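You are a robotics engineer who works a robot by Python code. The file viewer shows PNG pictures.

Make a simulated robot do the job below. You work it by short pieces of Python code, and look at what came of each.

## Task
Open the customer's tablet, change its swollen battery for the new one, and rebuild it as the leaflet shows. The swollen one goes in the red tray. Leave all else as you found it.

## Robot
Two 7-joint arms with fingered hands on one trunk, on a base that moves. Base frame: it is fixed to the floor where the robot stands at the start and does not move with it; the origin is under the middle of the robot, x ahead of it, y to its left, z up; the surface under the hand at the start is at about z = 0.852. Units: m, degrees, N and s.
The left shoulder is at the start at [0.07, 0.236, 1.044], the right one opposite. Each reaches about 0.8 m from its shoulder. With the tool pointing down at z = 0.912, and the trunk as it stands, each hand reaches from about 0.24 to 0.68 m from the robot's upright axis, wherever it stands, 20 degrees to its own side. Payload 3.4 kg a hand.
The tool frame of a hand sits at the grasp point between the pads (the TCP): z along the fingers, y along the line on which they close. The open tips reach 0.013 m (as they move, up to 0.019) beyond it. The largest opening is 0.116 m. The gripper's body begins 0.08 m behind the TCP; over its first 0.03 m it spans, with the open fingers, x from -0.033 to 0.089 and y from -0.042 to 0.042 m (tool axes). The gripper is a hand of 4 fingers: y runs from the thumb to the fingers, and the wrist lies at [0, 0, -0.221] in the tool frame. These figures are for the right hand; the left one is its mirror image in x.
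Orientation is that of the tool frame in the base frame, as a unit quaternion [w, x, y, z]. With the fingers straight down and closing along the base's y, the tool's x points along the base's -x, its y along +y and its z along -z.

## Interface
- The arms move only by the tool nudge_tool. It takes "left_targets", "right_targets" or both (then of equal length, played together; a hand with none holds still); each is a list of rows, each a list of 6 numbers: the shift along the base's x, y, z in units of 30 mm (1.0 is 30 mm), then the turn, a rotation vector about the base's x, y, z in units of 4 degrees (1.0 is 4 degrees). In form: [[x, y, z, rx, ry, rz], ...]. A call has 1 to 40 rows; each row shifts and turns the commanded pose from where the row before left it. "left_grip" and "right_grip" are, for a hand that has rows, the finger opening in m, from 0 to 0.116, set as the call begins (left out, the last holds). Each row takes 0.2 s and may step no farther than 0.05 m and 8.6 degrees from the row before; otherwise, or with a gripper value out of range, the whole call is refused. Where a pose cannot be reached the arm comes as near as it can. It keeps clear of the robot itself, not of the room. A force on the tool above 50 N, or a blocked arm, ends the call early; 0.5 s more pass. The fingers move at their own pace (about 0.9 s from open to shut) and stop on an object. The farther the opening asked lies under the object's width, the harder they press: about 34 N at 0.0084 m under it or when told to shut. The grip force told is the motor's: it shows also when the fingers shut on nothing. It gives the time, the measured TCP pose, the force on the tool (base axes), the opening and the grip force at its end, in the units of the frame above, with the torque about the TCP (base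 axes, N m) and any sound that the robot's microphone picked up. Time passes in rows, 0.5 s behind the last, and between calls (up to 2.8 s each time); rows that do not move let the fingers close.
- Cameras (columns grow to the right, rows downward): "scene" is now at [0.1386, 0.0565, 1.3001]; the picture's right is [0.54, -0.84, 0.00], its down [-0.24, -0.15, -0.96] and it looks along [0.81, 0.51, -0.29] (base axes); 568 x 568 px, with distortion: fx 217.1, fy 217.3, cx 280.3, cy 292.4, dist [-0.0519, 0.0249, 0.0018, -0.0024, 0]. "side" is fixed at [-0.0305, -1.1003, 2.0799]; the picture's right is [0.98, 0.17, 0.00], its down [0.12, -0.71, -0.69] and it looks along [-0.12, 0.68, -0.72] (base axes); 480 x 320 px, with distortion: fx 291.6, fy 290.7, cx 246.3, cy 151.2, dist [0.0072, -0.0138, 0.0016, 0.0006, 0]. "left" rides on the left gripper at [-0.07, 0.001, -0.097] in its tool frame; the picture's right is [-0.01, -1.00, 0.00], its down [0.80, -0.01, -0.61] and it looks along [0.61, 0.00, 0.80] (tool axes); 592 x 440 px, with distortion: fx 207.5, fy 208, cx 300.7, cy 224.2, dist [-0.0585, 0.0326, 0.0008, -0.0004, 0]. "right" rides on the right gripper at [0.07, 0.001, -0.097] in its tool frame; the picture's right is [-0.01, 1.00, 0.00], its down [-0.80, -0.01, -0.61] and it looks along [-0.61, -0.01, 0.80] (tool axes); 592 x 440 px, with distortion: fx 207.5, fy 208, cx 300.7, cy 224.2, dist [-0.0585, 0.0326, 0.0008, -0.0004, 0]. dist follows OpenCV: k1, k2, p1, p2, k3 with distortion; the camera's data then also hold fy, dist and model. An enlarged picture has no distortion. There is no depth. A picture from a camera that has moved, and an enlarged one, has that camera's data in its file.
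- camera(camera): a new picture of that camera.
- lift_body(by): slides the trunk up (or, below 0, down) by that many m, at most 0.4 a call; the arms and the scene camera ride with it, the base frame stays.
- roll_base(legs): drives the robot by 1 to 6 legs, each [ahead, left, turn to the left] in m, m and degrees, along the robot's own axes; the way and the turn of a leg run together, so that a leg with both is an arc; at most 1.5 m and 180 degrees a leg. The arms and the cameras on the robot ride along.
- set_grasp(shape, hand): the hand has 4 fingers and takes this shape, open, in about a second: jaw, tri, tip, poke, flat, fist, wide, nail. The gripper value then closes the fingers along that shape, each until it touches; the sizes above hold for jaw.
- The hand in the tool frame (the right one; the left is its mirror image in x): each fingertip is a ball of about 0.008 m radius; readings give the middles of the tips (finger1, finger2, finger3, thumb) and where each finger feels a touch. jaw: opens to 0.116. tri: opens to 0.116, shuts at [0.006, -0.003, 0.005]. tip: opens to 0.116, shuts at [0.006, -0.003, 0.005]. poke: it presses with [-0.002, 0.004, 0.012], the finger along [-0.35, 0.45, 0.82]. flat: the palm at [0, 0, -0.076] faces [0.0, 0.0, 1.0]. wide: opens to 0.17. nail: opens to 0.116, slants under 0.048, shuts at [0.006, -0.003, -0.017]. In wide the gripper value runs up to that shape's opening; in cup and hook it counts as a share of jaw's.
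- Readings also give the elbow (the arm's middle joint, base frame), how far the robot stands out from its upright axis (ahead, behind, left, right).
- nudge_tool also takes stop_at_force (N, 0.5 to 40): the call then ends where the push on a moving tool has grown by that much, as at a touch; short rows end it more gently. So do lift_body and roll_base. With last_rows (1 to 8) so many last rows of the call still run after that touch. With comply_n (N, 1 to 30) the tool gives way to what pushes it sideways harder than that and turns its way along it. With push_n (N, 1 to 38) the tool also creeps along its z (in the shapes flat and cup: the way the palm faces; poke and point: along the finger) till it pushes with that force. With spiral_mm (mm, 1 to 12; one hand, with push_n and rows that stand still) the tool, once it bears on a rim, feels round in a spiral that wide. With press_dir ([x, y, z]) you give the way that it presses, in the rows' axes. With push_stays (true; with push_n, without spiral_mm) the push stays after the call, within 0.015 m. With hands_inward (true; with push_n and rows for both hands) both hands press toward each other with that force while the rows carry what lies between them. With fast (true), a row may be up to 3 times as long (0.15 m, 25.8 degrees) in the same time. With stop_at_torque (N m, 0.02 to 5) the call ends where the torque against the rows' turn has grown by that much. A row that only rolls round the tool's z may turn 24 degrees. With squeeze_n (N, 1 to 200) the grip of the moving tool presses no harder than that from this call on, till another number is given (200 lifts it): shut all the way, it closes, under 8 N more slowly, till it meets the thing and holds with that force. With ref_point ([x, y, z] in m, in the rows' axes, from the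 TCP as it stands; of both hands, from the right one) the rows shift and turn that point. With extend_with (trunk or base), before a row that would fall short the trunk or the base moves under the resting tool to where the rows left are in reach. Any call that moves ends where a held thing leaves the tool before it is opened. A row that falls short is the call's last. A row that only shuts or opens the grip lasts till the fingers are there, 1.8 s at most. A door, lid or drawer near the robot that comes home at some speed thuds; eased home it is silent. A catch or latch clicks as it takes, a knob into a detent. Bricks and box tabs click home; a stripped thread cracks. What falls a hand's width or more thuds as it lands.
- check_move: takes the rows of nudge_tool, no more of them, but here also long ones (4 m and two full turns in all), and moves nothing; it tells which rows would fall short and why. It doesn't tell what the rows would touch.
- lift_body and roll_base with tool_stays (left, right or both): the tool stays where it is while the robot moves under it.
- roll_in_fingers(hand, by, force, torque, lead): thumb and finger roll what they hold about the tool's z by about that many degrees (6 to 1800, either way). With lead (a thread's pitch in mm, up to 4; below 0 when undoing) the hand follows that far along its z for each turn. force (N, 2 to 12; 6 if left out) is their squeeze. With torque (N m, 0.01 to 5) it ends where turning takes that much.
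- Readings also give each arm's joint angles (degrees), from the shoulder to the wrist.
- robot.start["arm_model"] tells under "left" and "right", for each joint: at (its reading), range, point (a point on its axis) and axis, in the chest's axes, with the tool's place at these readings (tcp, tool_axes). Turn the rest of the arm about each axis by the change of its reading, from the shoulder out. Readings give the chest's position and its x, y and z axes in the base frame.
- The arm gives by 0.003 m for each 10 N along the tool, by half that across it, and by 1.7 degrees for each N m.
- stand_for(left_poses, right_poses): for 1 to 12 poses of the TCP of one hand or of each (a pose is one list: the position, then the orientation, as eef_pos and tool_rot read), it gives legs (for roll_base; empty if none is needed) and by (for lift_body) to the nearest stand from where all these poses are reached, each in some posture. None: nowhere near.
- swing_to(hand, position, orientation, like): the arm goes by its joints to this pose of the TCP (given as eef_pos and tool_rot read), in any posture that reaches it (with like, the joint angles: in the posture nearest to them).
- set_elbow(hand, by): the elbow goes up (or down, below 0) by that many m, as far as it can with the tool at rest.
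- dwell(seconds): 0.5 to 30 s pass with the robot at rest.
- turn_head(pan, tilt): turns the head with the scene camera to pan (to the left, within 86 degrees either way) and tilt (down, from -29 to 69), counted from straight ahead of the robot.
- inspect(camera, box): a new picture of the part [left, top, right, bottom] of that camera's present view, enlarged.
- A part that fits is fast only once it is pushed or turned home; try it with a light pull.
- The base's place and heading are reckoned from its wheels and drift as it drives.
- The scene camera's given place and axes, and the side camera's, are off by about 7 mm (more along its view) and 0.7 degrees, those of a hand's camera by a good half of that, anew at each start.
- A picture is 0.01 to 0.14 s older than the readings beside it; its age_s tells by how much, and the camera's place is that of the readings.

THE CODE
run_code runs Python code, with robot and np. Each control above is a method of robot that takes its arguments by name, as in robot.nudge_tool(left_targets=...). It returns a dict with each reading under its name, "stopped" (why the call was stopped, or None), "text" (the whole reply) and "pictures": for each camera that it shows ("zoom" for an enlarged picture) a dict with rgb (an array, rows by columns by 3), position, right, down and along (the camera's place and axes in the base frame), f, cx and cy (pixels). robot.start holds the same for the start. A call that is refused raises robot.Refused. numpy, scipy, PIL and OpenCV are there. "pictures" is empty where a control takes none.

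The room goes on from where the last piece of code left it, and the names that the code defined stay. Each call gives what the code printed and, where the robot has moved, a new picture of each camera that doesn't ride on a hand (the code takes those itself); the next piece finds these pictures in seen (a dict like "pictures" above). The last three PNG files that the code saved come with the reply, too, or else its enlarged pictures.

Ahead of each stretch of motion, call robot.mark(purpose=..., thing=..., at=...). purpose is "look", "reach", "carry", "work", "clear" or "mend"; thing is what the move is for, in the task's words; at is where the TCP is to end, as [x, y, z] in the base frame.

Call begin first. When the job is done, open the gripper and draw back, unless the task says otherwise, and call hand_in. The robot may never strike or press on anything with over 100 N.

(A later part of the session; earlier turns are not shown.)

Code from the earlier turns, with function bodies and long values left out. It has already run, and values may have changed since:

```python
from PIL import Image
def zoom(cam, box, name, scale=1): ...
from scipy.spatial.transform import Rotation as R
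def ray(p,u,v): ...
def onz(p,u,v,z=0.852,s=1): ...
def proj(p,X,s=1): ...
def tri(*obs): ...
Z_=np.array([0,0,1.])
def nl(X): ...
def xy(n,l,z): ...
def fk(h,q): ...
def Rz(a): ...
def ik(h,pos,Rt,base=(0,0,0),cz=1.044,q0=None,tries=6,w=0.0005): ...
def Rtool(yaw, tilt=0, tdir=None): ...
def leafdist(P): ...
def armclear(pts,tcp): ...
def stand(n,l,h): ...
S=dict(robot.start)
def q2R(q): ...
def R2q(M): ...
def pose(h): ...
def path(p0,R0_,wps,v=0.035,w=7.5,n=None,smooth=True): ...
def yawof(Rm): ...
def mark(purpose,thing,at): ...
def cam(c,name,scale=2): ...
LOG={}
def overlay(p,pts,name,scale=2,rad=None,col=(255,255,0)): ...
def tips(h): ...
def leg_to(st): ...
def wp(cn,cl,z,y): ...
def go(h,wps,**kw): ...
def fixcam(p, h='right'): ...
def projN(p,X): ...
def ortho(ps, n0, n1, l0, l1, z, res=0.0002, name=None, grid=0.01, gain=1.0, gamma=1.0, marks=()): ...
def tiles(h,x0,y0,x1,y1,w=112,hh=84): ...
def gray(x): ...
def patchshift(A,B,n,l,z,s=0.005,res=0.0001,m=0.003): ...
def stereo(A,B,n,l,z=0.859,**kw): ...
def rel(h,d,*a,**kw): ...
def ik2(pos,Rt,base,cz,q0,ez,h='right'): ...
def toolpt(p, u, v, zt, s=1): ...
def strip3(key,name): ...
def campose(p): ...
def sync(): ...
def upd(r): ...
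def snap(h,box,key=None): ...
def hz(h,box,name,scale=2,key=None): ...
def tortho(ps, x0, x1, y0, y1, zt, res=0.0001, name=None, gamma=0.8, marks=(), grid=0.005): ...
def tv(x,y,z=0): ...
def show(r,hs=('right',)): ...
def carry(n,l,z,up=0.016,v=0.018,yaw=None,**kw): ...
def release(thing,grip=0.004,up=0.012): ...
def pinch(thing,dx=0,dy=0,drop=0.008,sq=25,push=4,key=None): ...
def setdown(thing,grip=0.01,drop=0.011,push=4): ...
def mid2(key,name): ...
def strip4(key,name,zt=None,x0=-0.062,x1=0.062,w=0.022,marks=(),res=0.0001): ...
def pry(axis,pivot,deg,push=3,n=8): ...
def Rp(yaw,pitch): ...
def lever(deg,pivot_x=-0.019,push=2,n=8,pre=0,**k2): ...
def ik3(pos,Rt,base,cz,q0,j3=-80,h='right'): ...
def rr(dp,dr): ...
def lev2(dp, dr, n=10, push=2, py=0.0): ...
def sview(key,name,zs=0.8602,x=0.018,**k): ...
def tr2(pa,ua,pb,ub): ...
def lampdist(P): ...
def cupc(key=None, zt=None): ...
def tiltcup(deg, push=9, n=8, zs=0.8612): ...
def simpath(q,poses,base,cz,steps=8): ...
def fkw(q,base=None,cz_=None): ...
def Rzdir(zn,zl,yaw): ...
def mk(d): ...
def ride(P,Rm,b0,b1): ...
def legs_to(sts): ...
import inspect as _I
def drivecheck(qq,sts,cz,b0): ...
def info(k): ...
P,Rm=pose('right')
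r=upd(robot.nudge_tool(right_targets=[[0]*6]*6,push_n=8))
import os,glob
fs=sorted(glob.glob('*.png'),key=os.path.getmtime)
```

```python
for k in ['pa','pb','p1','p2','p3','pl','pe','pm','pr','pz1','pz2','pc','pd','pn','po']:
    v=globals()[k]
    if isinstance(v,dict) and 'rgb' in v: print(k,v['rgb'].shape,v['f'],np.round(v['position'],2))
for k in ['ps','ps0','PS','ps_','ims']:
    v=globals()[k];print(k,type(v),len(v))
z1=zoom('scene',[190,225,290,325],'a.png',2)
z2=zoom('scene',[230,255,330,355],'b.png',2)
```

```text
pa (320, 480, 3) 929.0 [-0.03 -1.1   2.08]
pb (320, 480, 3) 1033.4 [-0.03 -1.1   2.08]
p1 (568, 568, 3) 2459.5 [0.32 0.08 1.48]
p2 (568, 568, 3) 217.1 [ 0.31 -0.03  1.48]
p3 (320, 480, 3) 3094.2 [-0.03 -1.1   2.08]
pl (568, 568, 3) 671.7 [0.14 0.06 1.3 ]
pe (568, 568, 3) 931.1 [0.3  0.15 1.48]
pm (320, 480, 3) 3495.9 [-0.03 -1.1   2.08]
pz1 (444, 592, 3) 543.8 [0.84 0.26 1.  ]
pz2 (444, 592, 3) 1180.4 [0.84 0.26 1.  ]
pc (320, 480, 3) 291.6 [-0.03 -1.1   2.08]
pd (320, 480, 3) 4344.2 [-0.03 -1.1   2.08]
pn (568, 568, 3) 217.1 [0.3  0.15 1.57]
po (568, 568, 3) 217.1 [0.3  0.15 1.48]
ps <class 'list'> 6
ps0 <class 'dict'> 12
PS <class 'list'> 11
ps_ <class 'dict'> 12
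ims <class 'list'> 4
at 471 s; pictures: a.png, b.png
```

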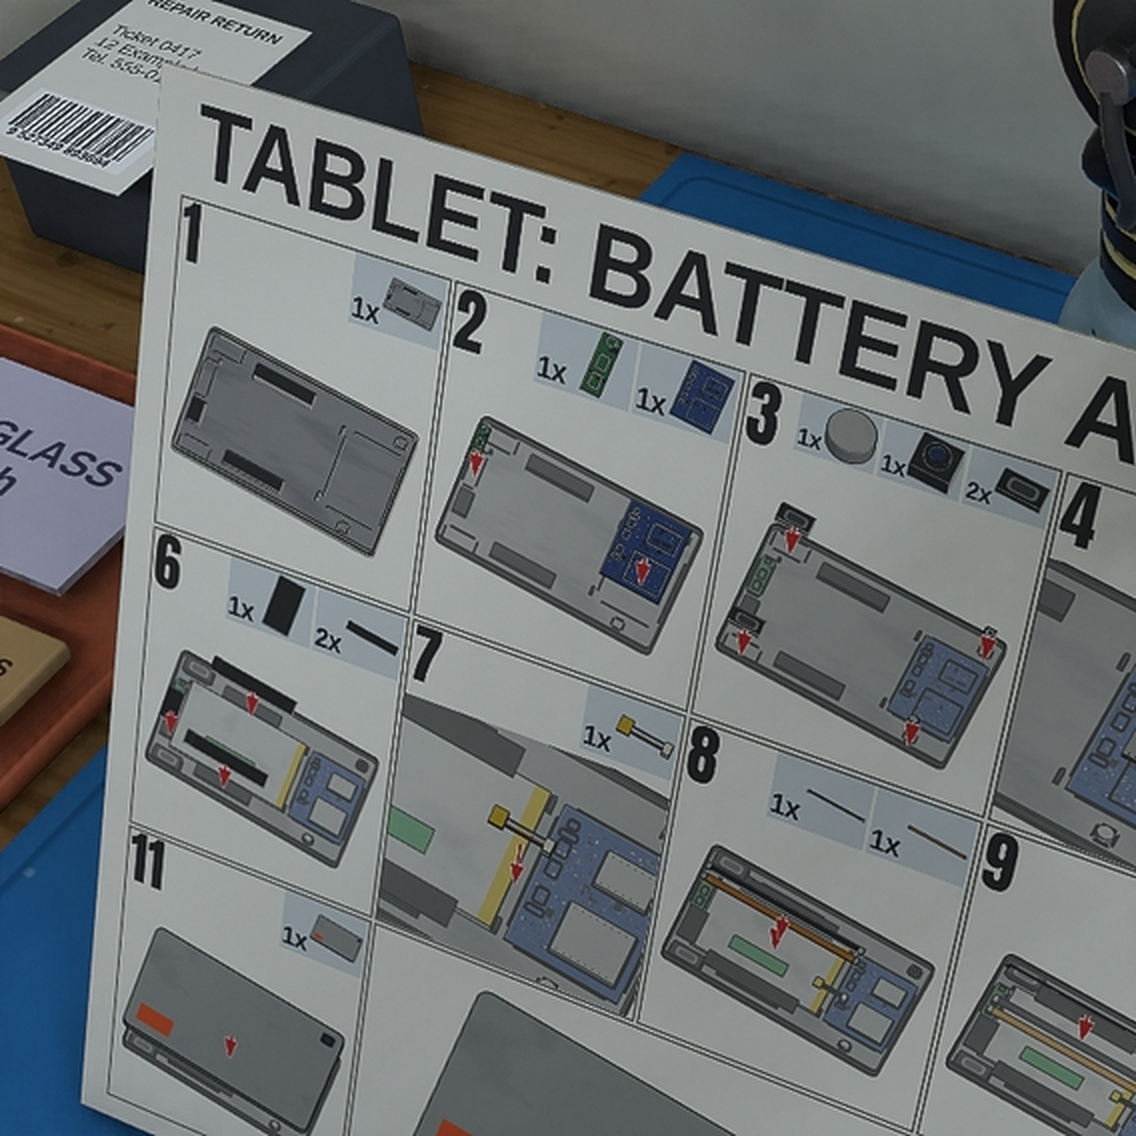

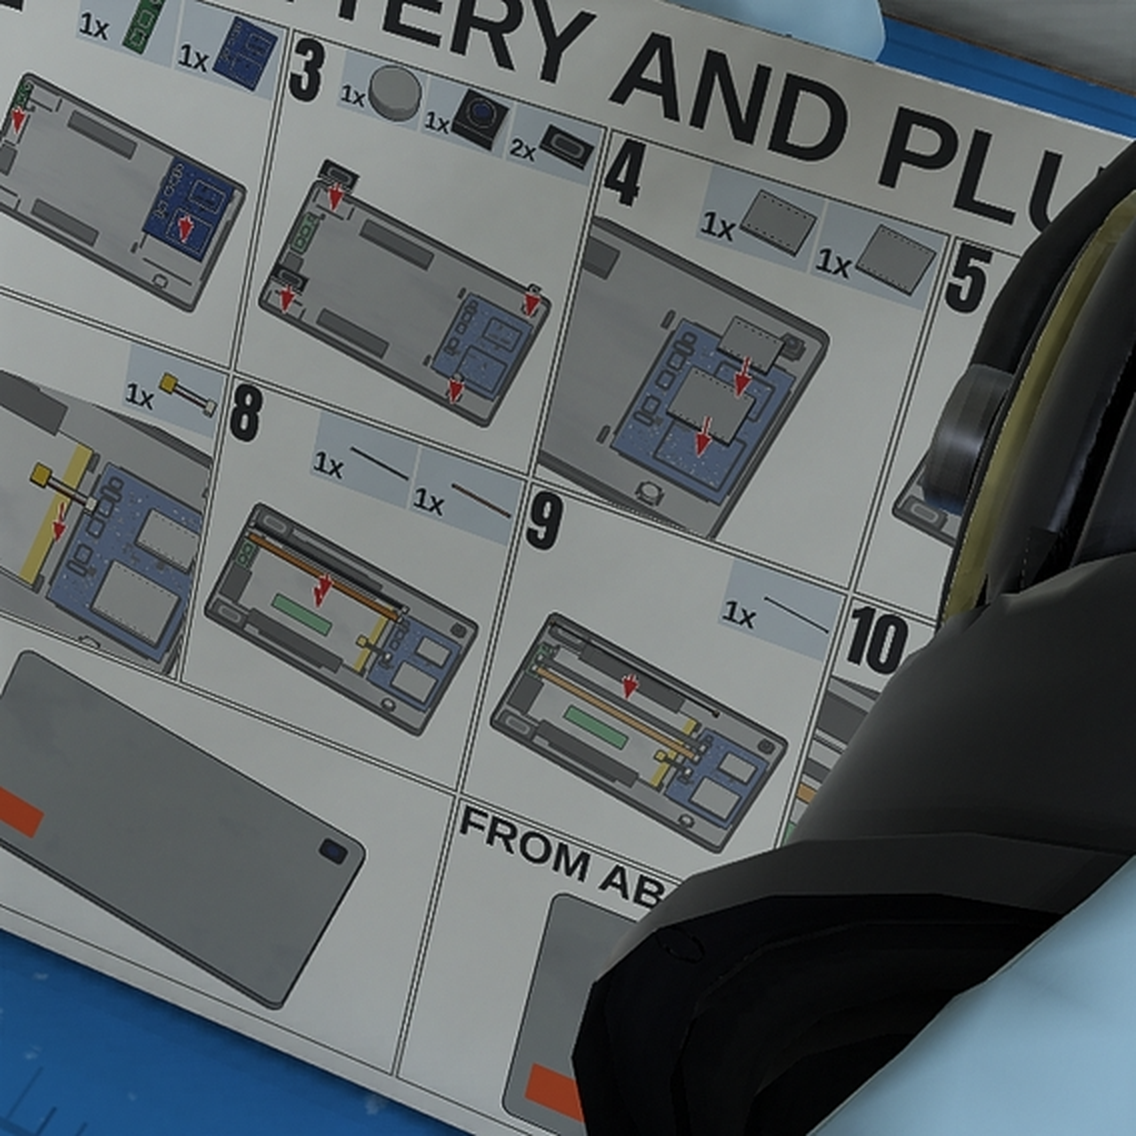

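```python
print(S['heard']);print(S['stops so far'])
b=S['robot x, y, heading'];cz=S['chest position'][2];q=S['right_joint angles']
P,Rm=pose('right')
ar=np.cross(Rm[:,1],Z_);ar/=np.linalg.norm(ar)
for deg in(-26,26):
    piv=P+Rm@np.array([0.0195,-0.018*np.sign(deg),0.019]);Rr=R.from_rotvec(ar*np.radians(deg)).as_matrix()
    P1=piv+Rr@(P-piv);R1=Rr@Rm
    print(deg,nl(R1[:,2]).round(2))
    simpath(q,[(P1,R1),(P1+0.03*Z_,R1)],b,cz)
print(S['text'])
```

```text
thud
2
-26 [ 0.03  0.44 -0.9 ]
   [0.86  0.293 0.885] yaw 178 err 0.000 [ 28. 107. -84.  94. -33.  14. -56.] clr 0.118 lamp 0.150 elbow [0.75 0.04 1.32]
   [0.86  0.293 0.915] yaw 178 err 0.000 [ 26. 112. -81.  98. -34.  16. -53.] clr 0.119 lamp 0.136 elbow [0.75 0.03 1.35]
26 [-0.01 -0.44 -0.9 ]
   [0.861 0.313 0.885] yaw 178 err 0.000 [  33.   64.  -40.   52. -114.   98.  -19.] clr 0.054 lamp 0.205 elbow [0.73 0.15 1.17]
   [0.861 0.313 0.915] yaw 178 err 0.000 [  33.   68.  -39.   58. -112.  102.  -18.] clr 0.057 lamp 0.290 elbow [0.73 0.14 1.19]
t: 471.2
left_eef_pos: [-0.2173, 0.3874, 1.2883]
left_tool_rot: [0.0, 0.749, -0.663, 0.001]
left_force: [0.4, 0.3, -0.5]
left_mean force: [-0.11, 0.16, 0.09]
left_wrist_torque: [0.01, 0.01, 0.0]
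left_gripper_width: 0.116
left_grasp_force: 0.1
left_shape: jaw
left_fingertips: [[-0.0192, 0.0654, 0.0043], [0.0197, 0.0654, 0.0051], [0.0193, -0.0664, 0.0048], [-0.0188, -0.0663, 0.0057]]
left_joint angles: [-0.8, 120.6, 20.3, 96.1, 123.5, -103.3, 105.9]
left_elbow: [-0.2363, 0.0964, 1.425]
right_eef_pos: [0.8, 0.4403, 0.8779]
right_tool_rot: [0.0, 0.998, 0.063, 0.006]
right_force: [0.9, -0.6, 7.6]
right_mean force: [0.43, -0.57, 4.64]
right_wrist_torque: [0.02, -0.13, -0.01]
right_gripper_width: 0.0051
right_grasp_force: 25.2
right_shape: tri
right_fingertips: [[0.0186, 0.0094, 0.0022], [-0.0197, 0.0043, 0.0048], [-0.0188, -0.0063, 0.0047], [0.0192, -0.01, 0.0031]]
right_touch: [[0.0193, 0.0047, 0.0029], -, -, [0.0185, -0.0067, 0.003]]
right_joint angles: [-2.9, 96.2, -38.8, 81.5, -75.3, 50.1, -15.9]
right_elbow: [0.7332, 0.207, 1.2898]
right joints allow a turn about the tool's z of: [190.0, -150.0]
trunk travel left (down, up): [-0.784, 0.156]
robot x, y, heading: [0.2387, 0.0537, 97.1]
stands out: [0.482, 0.263, 0.538, 0.699]
chest position: [0.2363, 0.0544, 1.277]
chest axes: [[-0.122, 0.9925, -0.0006], [-0.9925, -0.122, -0.0004], [-0.0005, 0.0006, 1.0]]
head pan, tilt: [-62.1, 50.0]
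stops so far: 2
at 471 s; pictures: none, as the robot has not moved
```

```python
P,Rm=pose('right')
mark('work','suction cup off the new battery',P+xy(0,-0.011,0.006))
r=tiltcup(-26,push=5,n=12,zs=0.8596)
mark('clear','suction cup off the new battery',pose('right')[0]+0.009*Z_)
r=rel('right',[0,0,0.009],3,hold=3)
p=cam('right','r.png',1.5)
```

```text
right nl [0.8596 0.2917 0.8809] yaw 178.2 z [ 0.026  0.439 -0.898] F [0.8 2.  4.8] T [0.04, -0.08, 0.03] w 0.0058 gf 25.1 q [28, 106, -85, 93, -26, 14, -63] elb 0.21
  t 474.9 right_mean force: [0.14, 2.14, 5.06] | right_touch: [[0.0188, 0.0021, 0.0033], -, -, [0.0189, -0.0097, 0.0031]]
[[0.019, 0.0068, 0.0019], [-0.0197, 0.0043, 0.0048], [-0.0188, -0.0063, 0.0047], [0.0191, -0.012, 0.0034]] [ 0.0262 -0.0855  0.03  ]
right nl [0.8584 0.292  0.8869] yaw 177.9 z [ 0.018  0.44  -0.898] F [ 0.6  0.3 -0.7] T [0.01, -0.02, 0.05] w 0.0048 gf 25.1 q [27, 107, -84, 94, -27, 15, -62] elb 0.22
  t 476.1 right_mean force: [-0.09, -0.07, -0.31] | right_touch: [[0.0192, 0.0045, 0.003], -, -, [0.0189, -0.0067, 0.0021]]
at 476 s; pictures: scene, side, r.png
```

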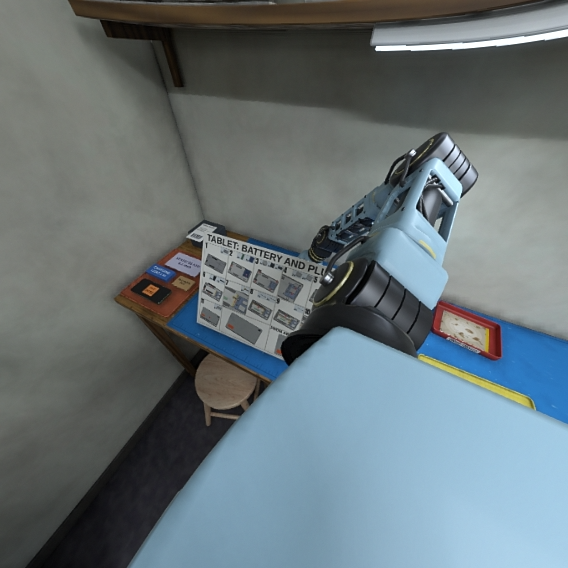

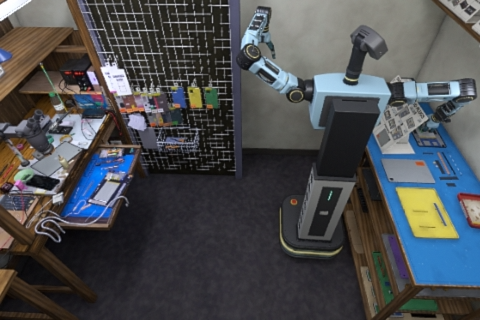

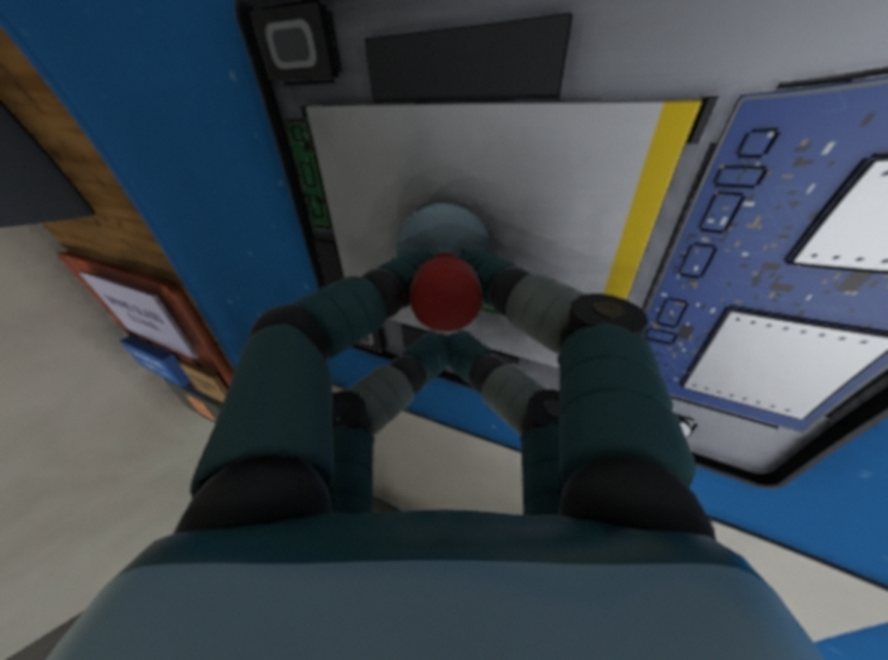

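```python
b=S['robot x, y, heading'];cz=S['chest position'][2];q=S['right_joint angles']
for cn,cl in((0.745,-0.045),(0.75,-0.07)):
    wps=[(xy(0.858,0.27,0.915),Rtool(178,18,90)),wp(0.865,0.12,0.92,180),wp(0.80,0.0,0.915,180),wp(cn,cl,0.895,180)]
    print(cn,cl);qq=simpath(q,wps+[wp(cn,cl,0.88,180),wp(cn,cl,0.94,180),(xy(0.8378,-0.1235,0.87),Rp(180.7,-3))],b,cz)
    rows=path(*pose('right'),wps,0.035,7.5,None,True)
    print(len(rows),robot.check_move(right_targets=rows)['text'][:400])
```

```text
0.745 -0.045
   [0.858 0.27  0.915] yaw 178 err 0.000 [ 13. 114. -71.  98. -36.  21. -49.] clr 0.123 lamp 0.122 elbow [0.74 0.05 1.36]
   [0.845 0.119 0.92 ] yaw 180 err 0.000 [  8. 125. -82. 107. -38.  23. -52.] clr 0.132 lamp 0.100 elbow [0.72 0.05 1.41]
   [ 0.781 -0.001  0.915] yaw 180 err 0.000 [  23.  134. -111.  121.  -40.   12.  -68.] clr 0.103 lamp 0.100 elbow [ 0.7  -0.02  1.43]
   [ 0.726 -0.046  0.895] yaw 180 err 0.000 [  28.  133. -126.  126.  -44.    1.  -73.] clr 0.113 lamp 0.115 elbow [ 0.7  -0.03  1.42]
   [ 0.726 -0.046  0.88 ] yaw 180 err 0.000 [  30.  130. -128.  124.  -43.   -1.  -72.] clr 0.133 lamp 0.118 elbow [ 0.71 -0.03  1.41]
   [ 0.726 -0.046  0.94 ] yaw 180 err 0.000 [  26.  145. -122.  131.  -44.    9.  -74.] clr 0.133 lamp 0.119 elbow [ 0.66 -0.04  1.46]
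   [ 0.838 -0.124  0.87 ] yaw 181 err 0.000 [  61.  135. -139.   89.  -40.   32.  -90.] clr 0.146 lamp 0.145 elbow [ 0.68 -0.11  1.35]
13 every row is in reach
right fingertips at the last pose, as now bent (base frame): [[0.745, 0.069, 0.891], [0.707, 0.067, 0.89], [0.705, 0.077, 0.891], [0.742, 0.087, 0.892]]
0.75 -0.07
   [0.858 0.27  0.915] yaw 178 err 0.000 [ 13. 114. -71.  98. -36.  21. -49.] clr 0.123 lamp 0.122 elbow [0.74 0.05 1.36]
   [0.845 0.119 0.92 ] yaw 180 err 0.000 [  8. 125. -82. 107. -38.  23. -52.] clr 0.132 lamp 0.100 elbow [0.72 0.05 1.41]
   [ 0.781 -0.001  0.915] yaw 180 err 0.000 [  23.  134. -111.  121.  -40.   12.  -68.] clr 0.103 lamp 0.100 elbow [ 0.7  -0.02  1.43]
   [ 0.731 -0.071  0.895] yaw 180 err 0.000 [  36.  137. -132.  123.  -45.    5.  -77.] clr 0.116 lamp 0.116 elbow [ 0.68 -0.06  1.42]
   [ 0.731 -0.071  0.88 ] yaw 180 err 0.000 [  37.  134. -134.  121.  -45.    3.  -77.] clr 0.158 lamp 0.131 elbow [ 0.69 -0.06  1.4 ]
   [ 0.731 -0.071  0.94 ] yaw 180 err 0.000 [  29.  146. -127.  128.  -33.   10.  -89.] clr 0.159 lamp 0.132 elbow [ 0.65 -0.06  1.46]
   [ 0.838 -0.124  0.87 ] yaw 181 err 0.000 [  56.  132. -140.   89.  -30.   29.  -97.] clr 0.168 lamp 0.143 elbow [ 0.7  -0.09  1.35]
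14 every row is in reach
right fingertips at the last pose, as now bent (base frame): [[0.754, 0.045, 0.891], [0.716, 0.044, 0.89], [0.714, 0.053, 0.891], [0.751, 0.064, 0.892]]
at 476 s; pictures: scene, side
```

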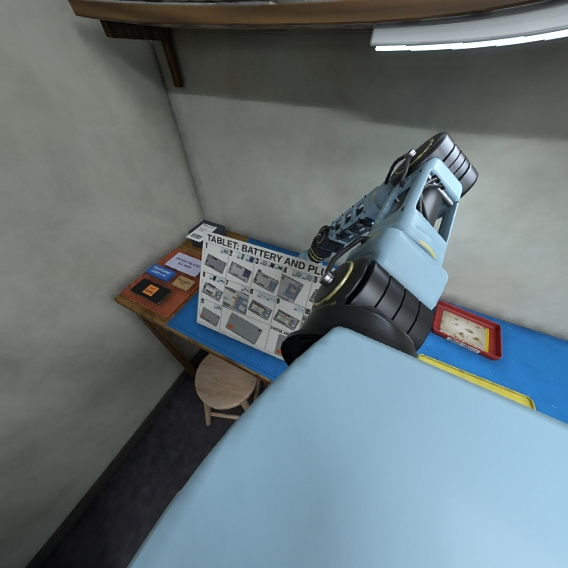

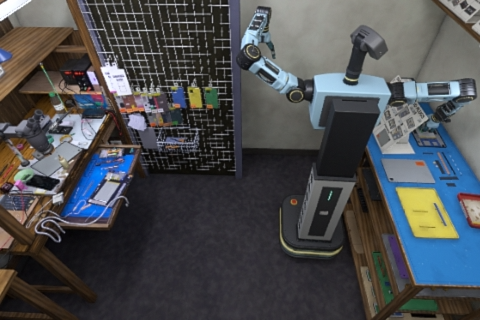

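```python
for cn,cl,y in((0.697,-0.208,180),(0.697,-0.208,150),(0.80,-0.18,180),(0.90,-0.17,180)):
    wps=[(xy(0.858,0.27,0.915),Rtool(178,18,90)),wp(0.865,0.12,0.92,180),wp(0.83,-0.08,0.915,(180+y)/2),wp(cn,cl,0.905,y),wp(cn,cl,0.876,y)]
    print(cn,cl,y);qq=simpath(q,wps,b,cz)
    rows=path(*pose('right'),wps,0.035,7.5,None,True)
    print(len(rows),robot.check_move(right_targets=rows)['text'][:400])
```

```text
0.697 -0.208 180
   [0.858 0.27  0.915] yaw 178 err 0.000 [ 13. 114. -71.  98. -36.  21. -49.] clr 0.123 lamp 0.122 elbow [0.74 0.05 1.36]
   [0.845 0.119 0.92 ] yaw 180 err 0.000 [  8. 125. -82. 107. -38.  23. -52.] clr 0.132 lamp 0.100 elbow [0.72 0.05 1.41]
   [ 0.811 -0.081  0.915] yaw 180 err 0.000 [  41.  139. -127.  108.  -37.   22.  -85.] clr 0.126 lamp 0.101 elbow [ 0.68 -0.08  1.41]
   [ 0.678 -0.209  0.905] yaw 180 err 0.420 [  40.  146. -146.  116.  -37.   14. -100.] clr 0.201 lamp 0.150 elbow [ 0.64 -0.09  1.43]
   [ 0.678 -0.209  0.876] yaw 180 err 0.528 [  47.  146. -146.  114.  -60.   17.  -77.] clr 0.236 lamp 0.167 elbow [ 0.64 -0.11  1.41]
20 right hand would fall short: row 17, 18, 19, 20 (row 17: joint 2, 3 at its end (1 is at the shoulder); short by 0.012 m and 0.0 degrees; another posture of the arm reaches the last pose; with extend_with the robot looks for a place from which the rows are in reach)
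right fingertips at the last pose, as now bent (base frame): [[0.725, -0.1, 0.872], [0.687, -0.101, 0.871], [0.685, -0.091, 0.872], [0
0.697 -0.208 150
   [0.858 0.27  0.915] yaw 178 err 0.000 [ 13. 114. -71.  98. -36.  21. -49.] clr 0.123 lamp 0.122 elbow [0.74 0.05 1.36]
   [0.845 0.119 0.92 ] yaw 180 err 0.000 [  8. 125. -82. 107. -38.  23. -52.] clr 0.132 lamp 0.100 elbow [0.72 0.05 1.41]
   [ 0.811 -0.076  0.915] yaw 165 err 0.000 [  38.  137. -126.  108.  -32.   20.  -73.] clr 0.126 lamp 0.101 elbow [ 0.68 -0.06  1.41]
   [ 0.68  -0.199  0.905] yaw 150 err 0.360 [  40.  146. -146.  117.  -34.   13.  -72.] clr 0.196 lamp 0.142 elbow [ 0.64 -0.1   1.43]
   [ 0.68  -0.199  0.876] yaw 150 err 0.469 [  47.  146. -146.  115.  -60.   16.  -47.] clr 0.234 lamp 0.167 elbow [ 0.64 -0.11  1.41]
20 right hand would fall short: row 20 (row 20: joint 1, 7 at its end (1 is at the shoulder); short by 0.009 m and 0.0 degrees; another posture of the arm reaches the last pose; with extend_with the robot looks for a place from which the rows are in reach)
right fingertips at the last pose, as now bent (base frame): [[0.719, -0.099, 0.872], [0.685, -0.081, 0.871], [0.689, -0.072, 0.872], [0.726, -0.0
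0.8 -0.18 180
   [0.858 0.27  0.915] yaw 178 err 0.000 [ 13. 114. -71.  98. -36.  21. -49.] clr 0.123 lamp 0.122 elbow [0.74 0.05 1.36]
   [0.845 0.119 0.92 ] yaw 180 err 0.000 [  8. 125. -82. 107. -38.  23. -52.] clr 0.132 lamp 0.100 elbow [0.72 0.05 1.41]
   [ 0.811 -0.081  0.915] yaw 180 err 0.000 [  41.  139. -127.  108.  -37.   22.  -85.] clr 0.126 lamp 0.101 elbow [ 0.68 -0.08  1.41]
   [ 0.781 -0.181  0.905] yaw 180 err 0.000 [  52.  146. -143.  100.  -29.   24. -108.] clr 0.202 lamp 0.147 elbow [ 0.64 -0.12  1.39]
   [ 0.781 -0.181  0.876] yaw 180 err 0.000 [  59.  145. -146.   96.  -37.   24. -102.] clr 0.262 lamp 0.178 elbow [ 0.65 -0.13  1.37]
17 every row is in reach
right fingertips at the last pose, as now bent (base frame): [[0.822, -0.055, 0.872], [0.783, -0.057, 0.871], [0.782, -0.047, 0.872], [0.818, -0.036, 0.873]]
0.9 -0.17 180
   [0.858 0.27  0.915] yaw 178 err 0.000 [ 13. 114. -71.  98. -36.  21. -49.] clr 0.123 lamp 0.122 elbow [0.74 0.05 1.36]
   [0.845 0.119 0.92 ] yaw 180 err 0.000 [  8. 125. -82. 107. -38.  23. -52.] clr 0.132 lamp 0.100 elbow [0.72 0.05 1.41]
   [ 0.811 -0.081  0.915] yaw 180 err 0.000 [  41.  139. -127.  108.  -37.   22.  -85.] clr 0.126 lamp 0.101 elbow [ 0.68 -0.08  1.41]
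   [ 0.881 -0.171  0.905] yaw 180 err 0.000 [  63.  138. -138.   77.  -35.   40. -100.] clr 0.206 lamp 0.146 elbow [ 0.67 -0.12  1.34]
   [ 0.881 -0.171  0.876] yaw 180 err 0.000 [  69.  135. -143.   73.  -36.   38. -101.] clr 0.246 lamp 0.182 elbow [ 0.68 -0.12  1.32]
18 every row is in reach
right fingertips at the last pose, as now bent (base frame): [[0.919, -0.029, 0.872], [0.88, -0.03, 0.871], [0.879, -0.02, 0.872], [0.915, -0.01, 0.873]]
at 476 s; pictures: scene, side
```

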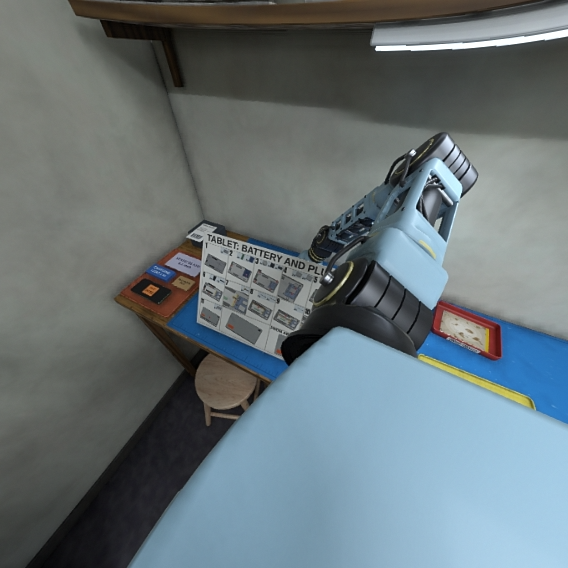

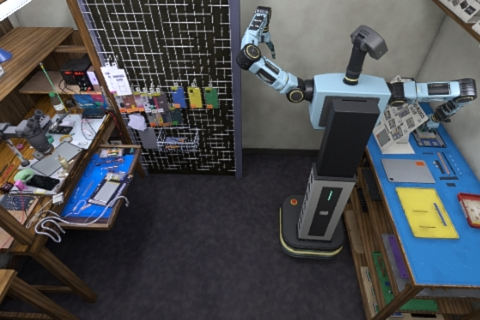

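```python
wps=[(xy(0.858,0.27,0.915),Rtool(178,18,90)),wp(0.865,0.12,0.92,180),wp(0.80,0.0,0.915,180),wp(0.75,-0.04,0.889,180)]
mark('carry','suction cup, parked on the cover',wps[-1][0]-0.009*Z_)
r=go('right',wps,v=0.032)
p=cam('right','r.png',1.5)
r=rel('right',[0,0,-0.012],8,stop_at_force=1.2)
```

```text
right nl [ 0.7331 -0.0398  0.8891] yaw 180.0 z [-0.001  0.001 -1.   ] F [-0.2 -0.1 -0.9] T [-0.04, -0.02, 0.0] w 0.0048 gf 24.8 q [29, 132, -125, 124, -41, 2, -73] elb 0.32
  t 480.3 right_touch: [[0.0187, 0.0046, 0.0025], -, -, [0.019, -0.0075, 0.0029]]
right nl [ 0.733  -0.0402  0.8803] yaw 179.9 z [ 0.001 -0.    -1.   ] F [-0.4 -0.3  0.4] T [-0.01, 0.01, -0.04] w 0.0048 gf 25.4 q [30, 129, -126, 122, -41, 0, -73] elb 0.31
  t 482.7 right_touch: [[0.0188, 0.0046, 0.0035], -, -, [0.0181, -0.0069, 0.0033]] | stopped in row 8 (right hand): the force on the tool changed by as much as was asked
at 483 s; pictures: scene, side, r.png
```

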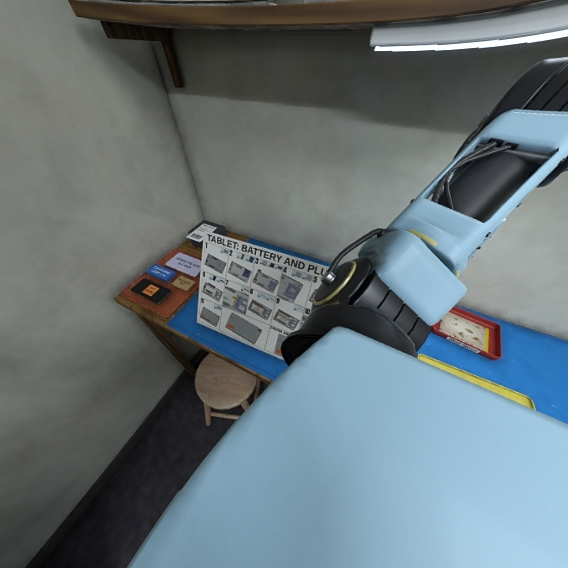

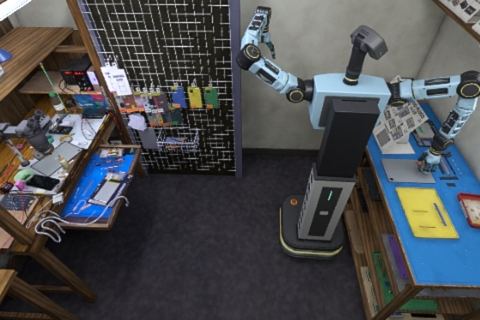

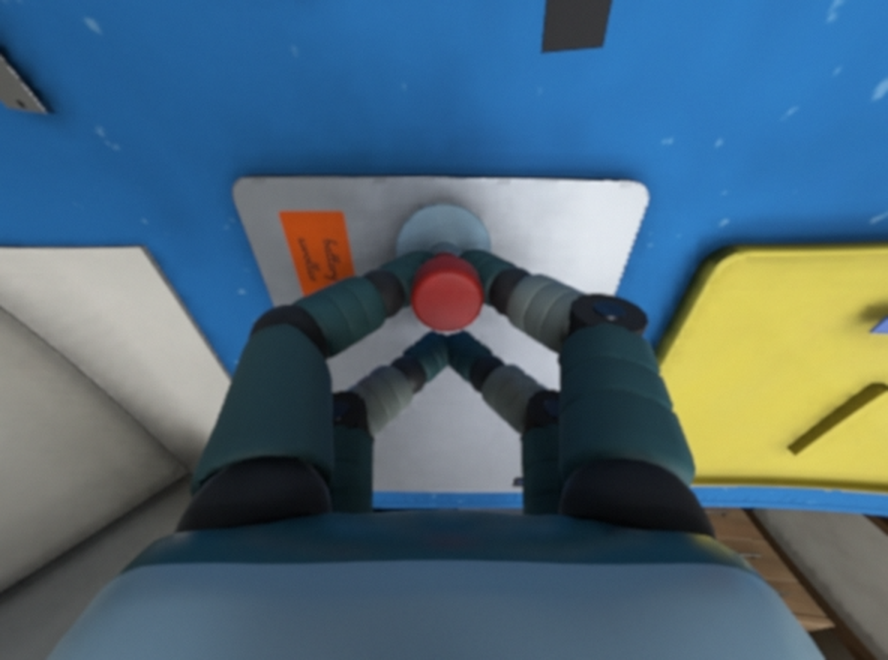

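```python
CUP_PARK=pose('right');P,Rm=CUP_PARK
t=xy(0.775,-0.075,0.93)
mark('clear','suction cup',t)
r=upd(robot.nudge_tool(right_targets=[[0]*6]*2,right_grip=0.046));show(r)
r=go('right',[(P+0.04*Z_,Rm),(t,Rm)],v=0.025)
p=cam('right','r.png',1.5)
for k in ['k1','k2','k17','k18','k19','k20','k21','k22','k23','k24','s14','s15','n1','n2','t4']: info(k)
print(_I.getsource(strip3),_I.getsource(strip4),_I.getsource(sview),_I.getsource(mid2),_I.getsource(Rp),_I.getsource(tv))
```

```text
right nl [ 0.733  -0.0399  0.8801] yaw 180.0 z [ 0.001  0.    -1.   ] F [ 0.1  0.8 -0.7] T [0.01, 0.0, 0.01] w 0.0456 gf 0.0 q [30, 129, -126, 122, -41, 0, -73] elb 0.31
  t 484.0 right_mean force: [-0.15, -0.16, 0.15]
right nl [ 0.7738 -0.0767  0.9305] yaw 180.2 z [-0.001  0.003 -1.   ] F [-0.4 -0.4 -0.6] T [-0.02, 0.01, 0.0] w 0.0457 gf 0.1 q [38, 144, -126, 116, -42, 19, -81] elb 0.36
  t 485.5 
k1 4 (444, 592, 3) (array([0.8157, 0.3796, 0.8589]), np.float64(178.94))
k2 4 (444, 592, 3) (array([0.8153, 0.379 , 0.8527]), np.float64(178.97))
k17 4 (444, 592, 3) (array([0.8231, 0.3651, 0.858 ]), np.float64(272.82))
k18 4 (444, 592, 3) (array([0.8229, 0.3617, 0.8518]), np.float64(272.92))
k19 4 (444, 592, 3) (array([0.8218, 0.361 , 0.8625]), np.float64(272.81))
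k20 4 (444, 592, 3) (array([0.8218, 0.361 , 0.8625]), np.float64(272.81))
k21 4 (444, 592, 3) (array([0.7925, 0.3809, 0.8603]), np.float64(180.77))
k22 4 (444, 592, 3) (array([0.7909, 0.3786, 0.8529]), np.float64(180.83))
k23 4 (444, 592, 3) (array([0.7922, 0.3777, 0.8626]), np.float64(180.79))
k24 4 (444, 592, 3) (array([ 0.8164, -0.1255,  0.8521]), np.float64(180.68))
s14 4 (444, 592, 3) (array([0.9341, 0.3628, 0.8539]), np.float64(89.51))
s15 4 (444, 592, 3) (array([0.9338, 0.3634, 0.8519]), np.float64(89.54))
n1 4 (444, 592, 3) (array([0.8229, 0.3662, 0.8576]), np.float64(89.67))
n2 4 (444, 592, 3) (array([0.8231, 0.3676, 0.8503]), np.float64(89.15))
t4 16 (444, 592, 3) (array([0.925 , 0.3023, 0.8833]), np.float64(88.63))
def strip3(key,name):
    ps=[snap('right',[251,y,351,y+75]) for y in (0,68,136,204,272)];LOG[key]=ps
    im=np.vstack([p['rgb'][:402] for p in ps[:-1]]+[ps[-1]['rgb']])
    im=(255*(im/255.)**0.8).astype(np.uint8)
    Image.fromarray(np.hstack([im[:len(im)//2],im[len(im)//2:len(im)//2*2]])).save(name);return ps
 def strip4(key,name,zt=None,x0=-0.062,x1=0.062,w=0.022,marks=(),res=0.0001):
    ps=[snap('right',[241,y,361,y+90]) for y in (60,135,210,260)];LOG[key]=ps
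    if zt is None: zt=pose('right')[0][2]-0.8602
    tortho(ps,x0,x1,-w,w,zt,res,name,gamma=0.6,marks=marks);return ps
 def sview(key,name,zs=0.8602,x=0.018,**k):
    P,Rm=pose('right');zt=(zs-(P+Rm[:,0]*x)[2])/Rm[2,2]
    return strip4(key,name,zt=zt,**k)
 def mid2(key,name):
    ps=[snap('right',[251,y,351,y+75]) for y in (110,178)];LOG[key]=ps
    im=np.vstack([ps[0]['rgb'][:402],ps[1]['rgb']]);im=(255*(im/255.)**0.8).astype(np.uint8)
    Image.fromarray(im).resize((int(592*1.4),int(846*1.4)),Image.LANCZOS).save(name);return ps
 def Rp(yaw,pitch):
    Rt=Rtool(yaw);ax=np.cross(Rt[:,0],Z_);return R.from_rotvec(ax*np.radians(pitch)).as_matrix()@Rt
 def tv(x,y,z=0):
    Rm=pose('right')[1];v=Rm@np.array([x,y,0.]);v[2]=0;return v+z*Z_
at 486 s; pictures: scene, side, r.png
```

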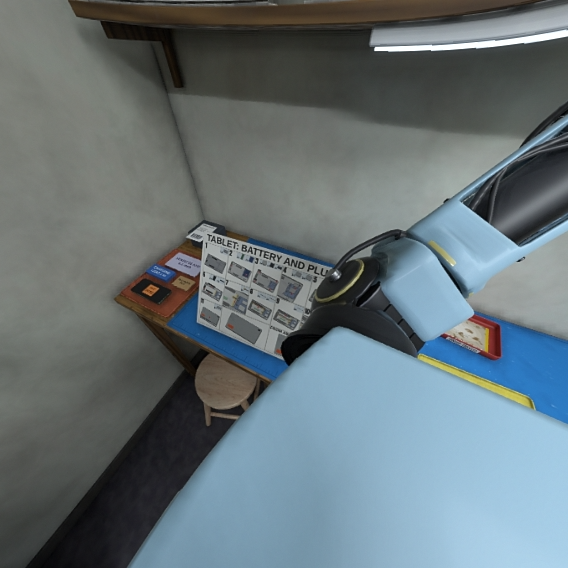

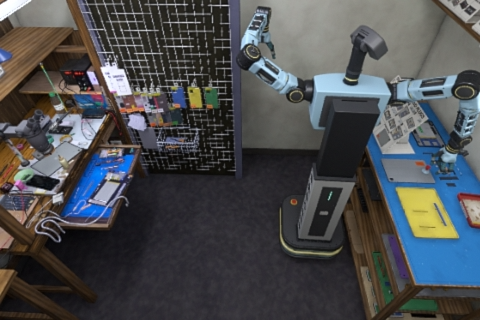

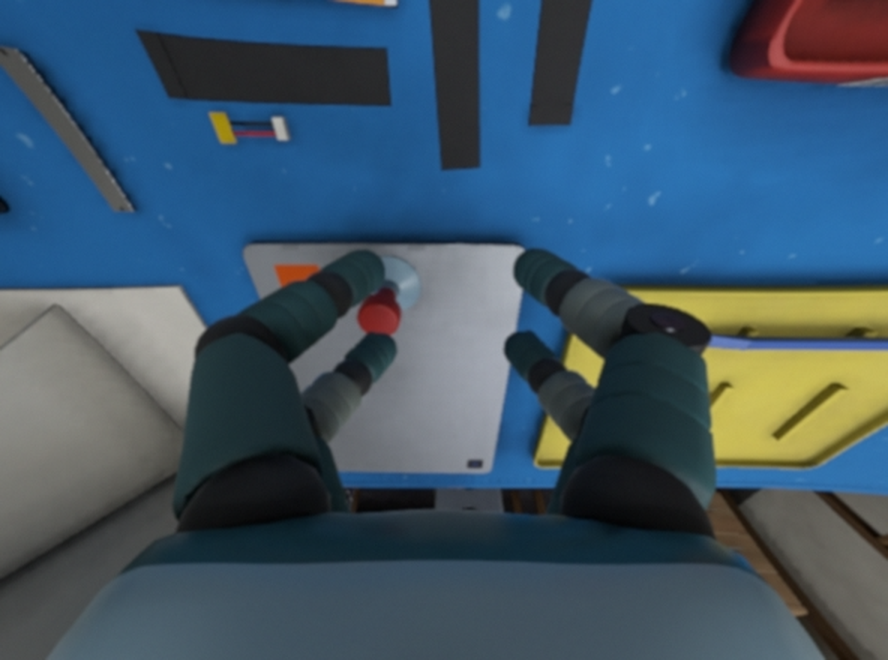

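```python
ortho(LOG['t0'],0.79,0.97,0.14,0.41,0.860,0.0002,'o1.png',gamma=0.6)
ortho(LOG['k1'],0.80,0.89,0.345,0.41,0.860,0.0001,'o2.png',gamma=0.55,grid=0.005)
ortho(LOG['k24'],0.80,0.89,-0.16,-0.095,0.8525,0.0001,'o3.png',gamma=0.55,grid=0.005)
```

```text
at 486 s; pictures: o1.png, o2.png, o3.png
```

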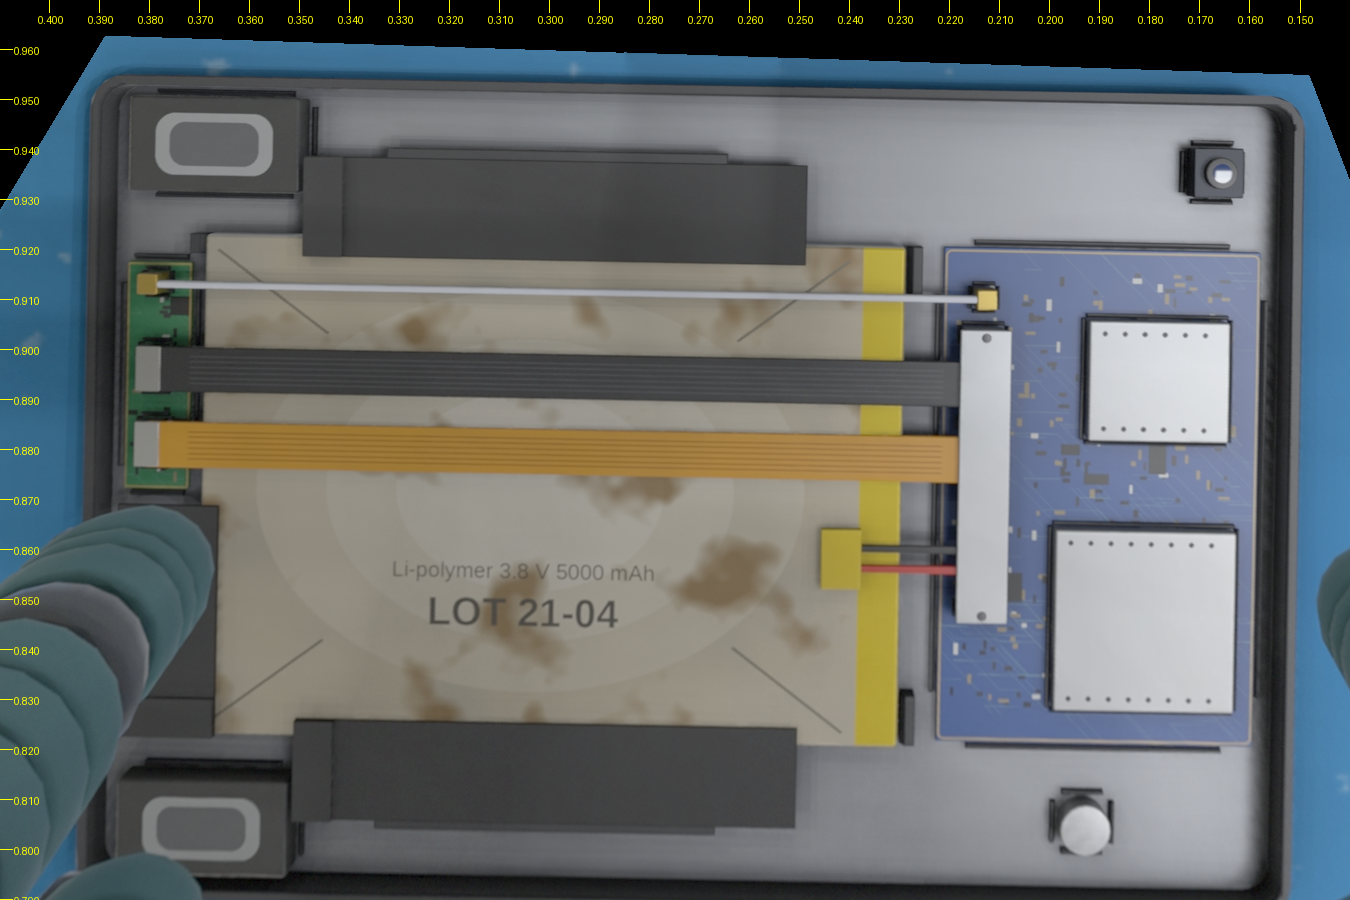

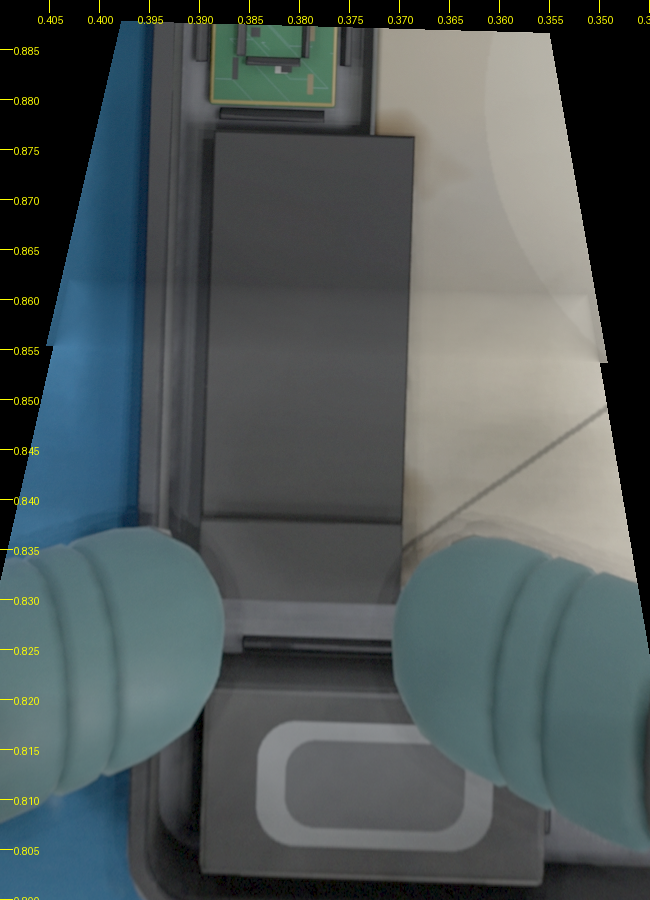

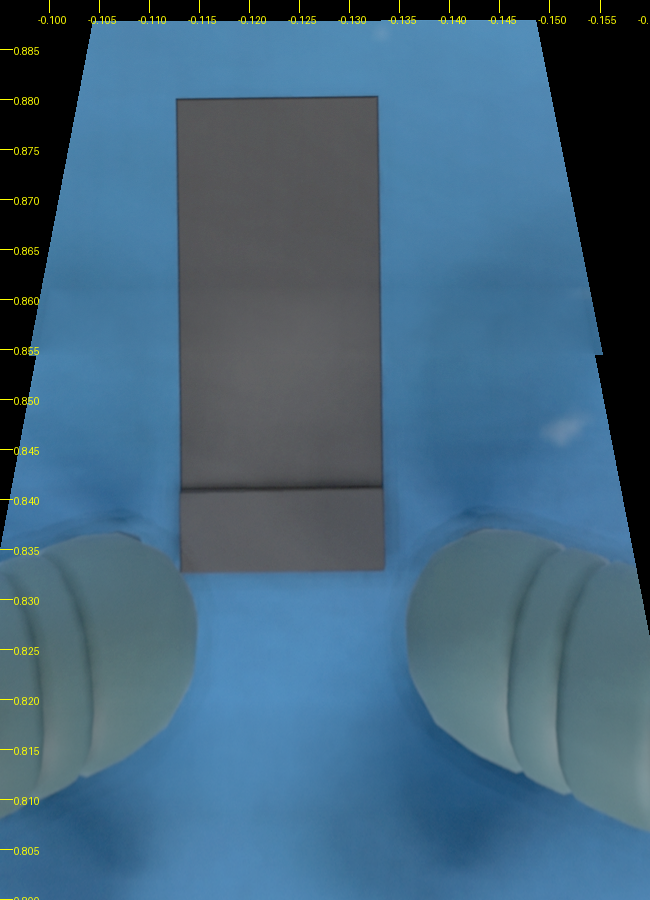

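```python
t=xy(0.8183,-0.1232,0.854)
mark('reach','short tape',t-0.008*Z_)
r=go('right',[(xy(0.815,-0.12,0.90),Rp(180.7,-3))],v=0.03)
r=upd(robot.set_grasp(shape='nail',hand='right'));show(r)
r=go('right',[(t,Rp(180.7,-3))],v=0.012,grip=0.0145,hold=2)
sview('u1','o.png',zs=0.8525,x0=-0.01,x1=0.07,w=0.03,marks=[(0.019,0.0004)])
```

```text
right nl [ 0.8147 -0.1192  0.8997] yaw 180.5 z [-0.052 -0.005 -0.999] F [-0.1  0.6 -0.6] T [0.04, 0.01, 0.01] w 0.0457 gf 0.0 q [51, 138, -134, 97, -37, 29, -91] elb 0.32
  t 486.7 
right nl [ 0.8151 -0.1193  0.8992] yaw 180.5 z [-0.05  -0.007 -0.999] F [0.6 0.5 1.4] T [-0.02, 0.01, -0.03] w 0.1155 gf 0.1 q [51, 138, -134, 97, -37, 29, -91] elb 0.32
  t 487.6 
right nl [ 0.8184 -0.1244  0.8535] yaw 181.0 z [-0.052 -0.004 -0.999] F [0.3 0.5 0.2] T [-0.02, 0.0, 0.0] w 0.0148 gf 0.1 q [61, 133, -143, 90, -37, 27, -93] elb 0.29
  t 489.7 right_mean force: [0.01, -0.02, -0.02]
at 490 s; pictures: scene, side, o.png
```

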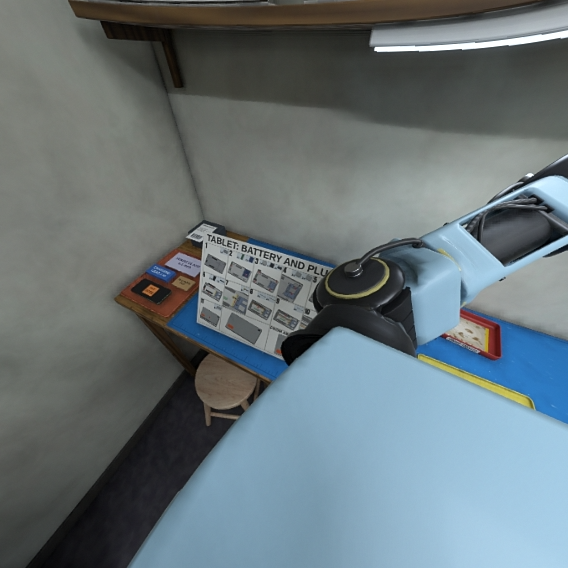

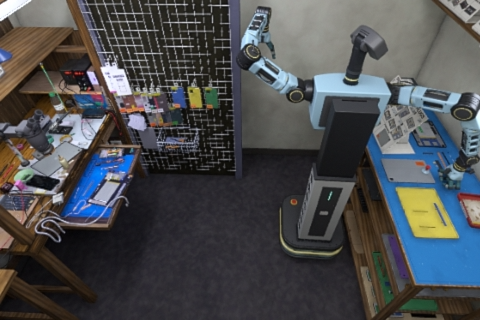

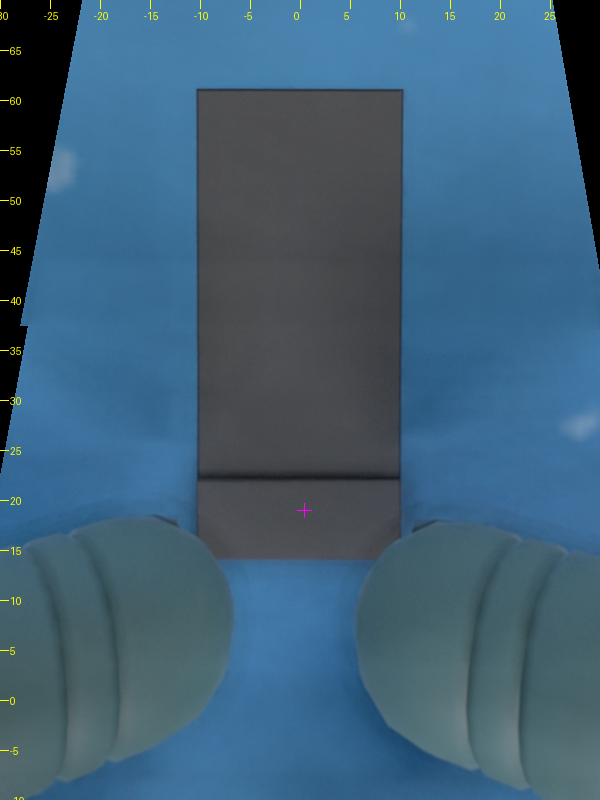

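```python
def tv_(key,zs=0.8602,x=0.018,**k):
    ps=LOG[key];P,Rm=ps[0]['pose'];zt=(zs-(P+Rm[:,0]*x)[2])/Rm[2,2]
    return tortho(ps,-0.005,0.07,-0.022,0.022,zt,0.0001,None,gamma=0.55,marks=[(0.019,0.0004)])
ims=[tv_('k21'),tv_('k22'),tv_('k23',0.869)]
W=Image.new('RGB',(1320,750))
for i,im in enumerate(ims): W.paste(im,(440*i,0))
W.save('o.png')
ims=[tv_('k1'),tv_('k2'),tv_('n2')]
W=Image.new('RGB',(1320,750))
for i,im in enumerate(ims): W.paste(im,(440*i,0))
W.save('o1.png')
```

```text
at 490 s; pictures: o.png, o1.png
```

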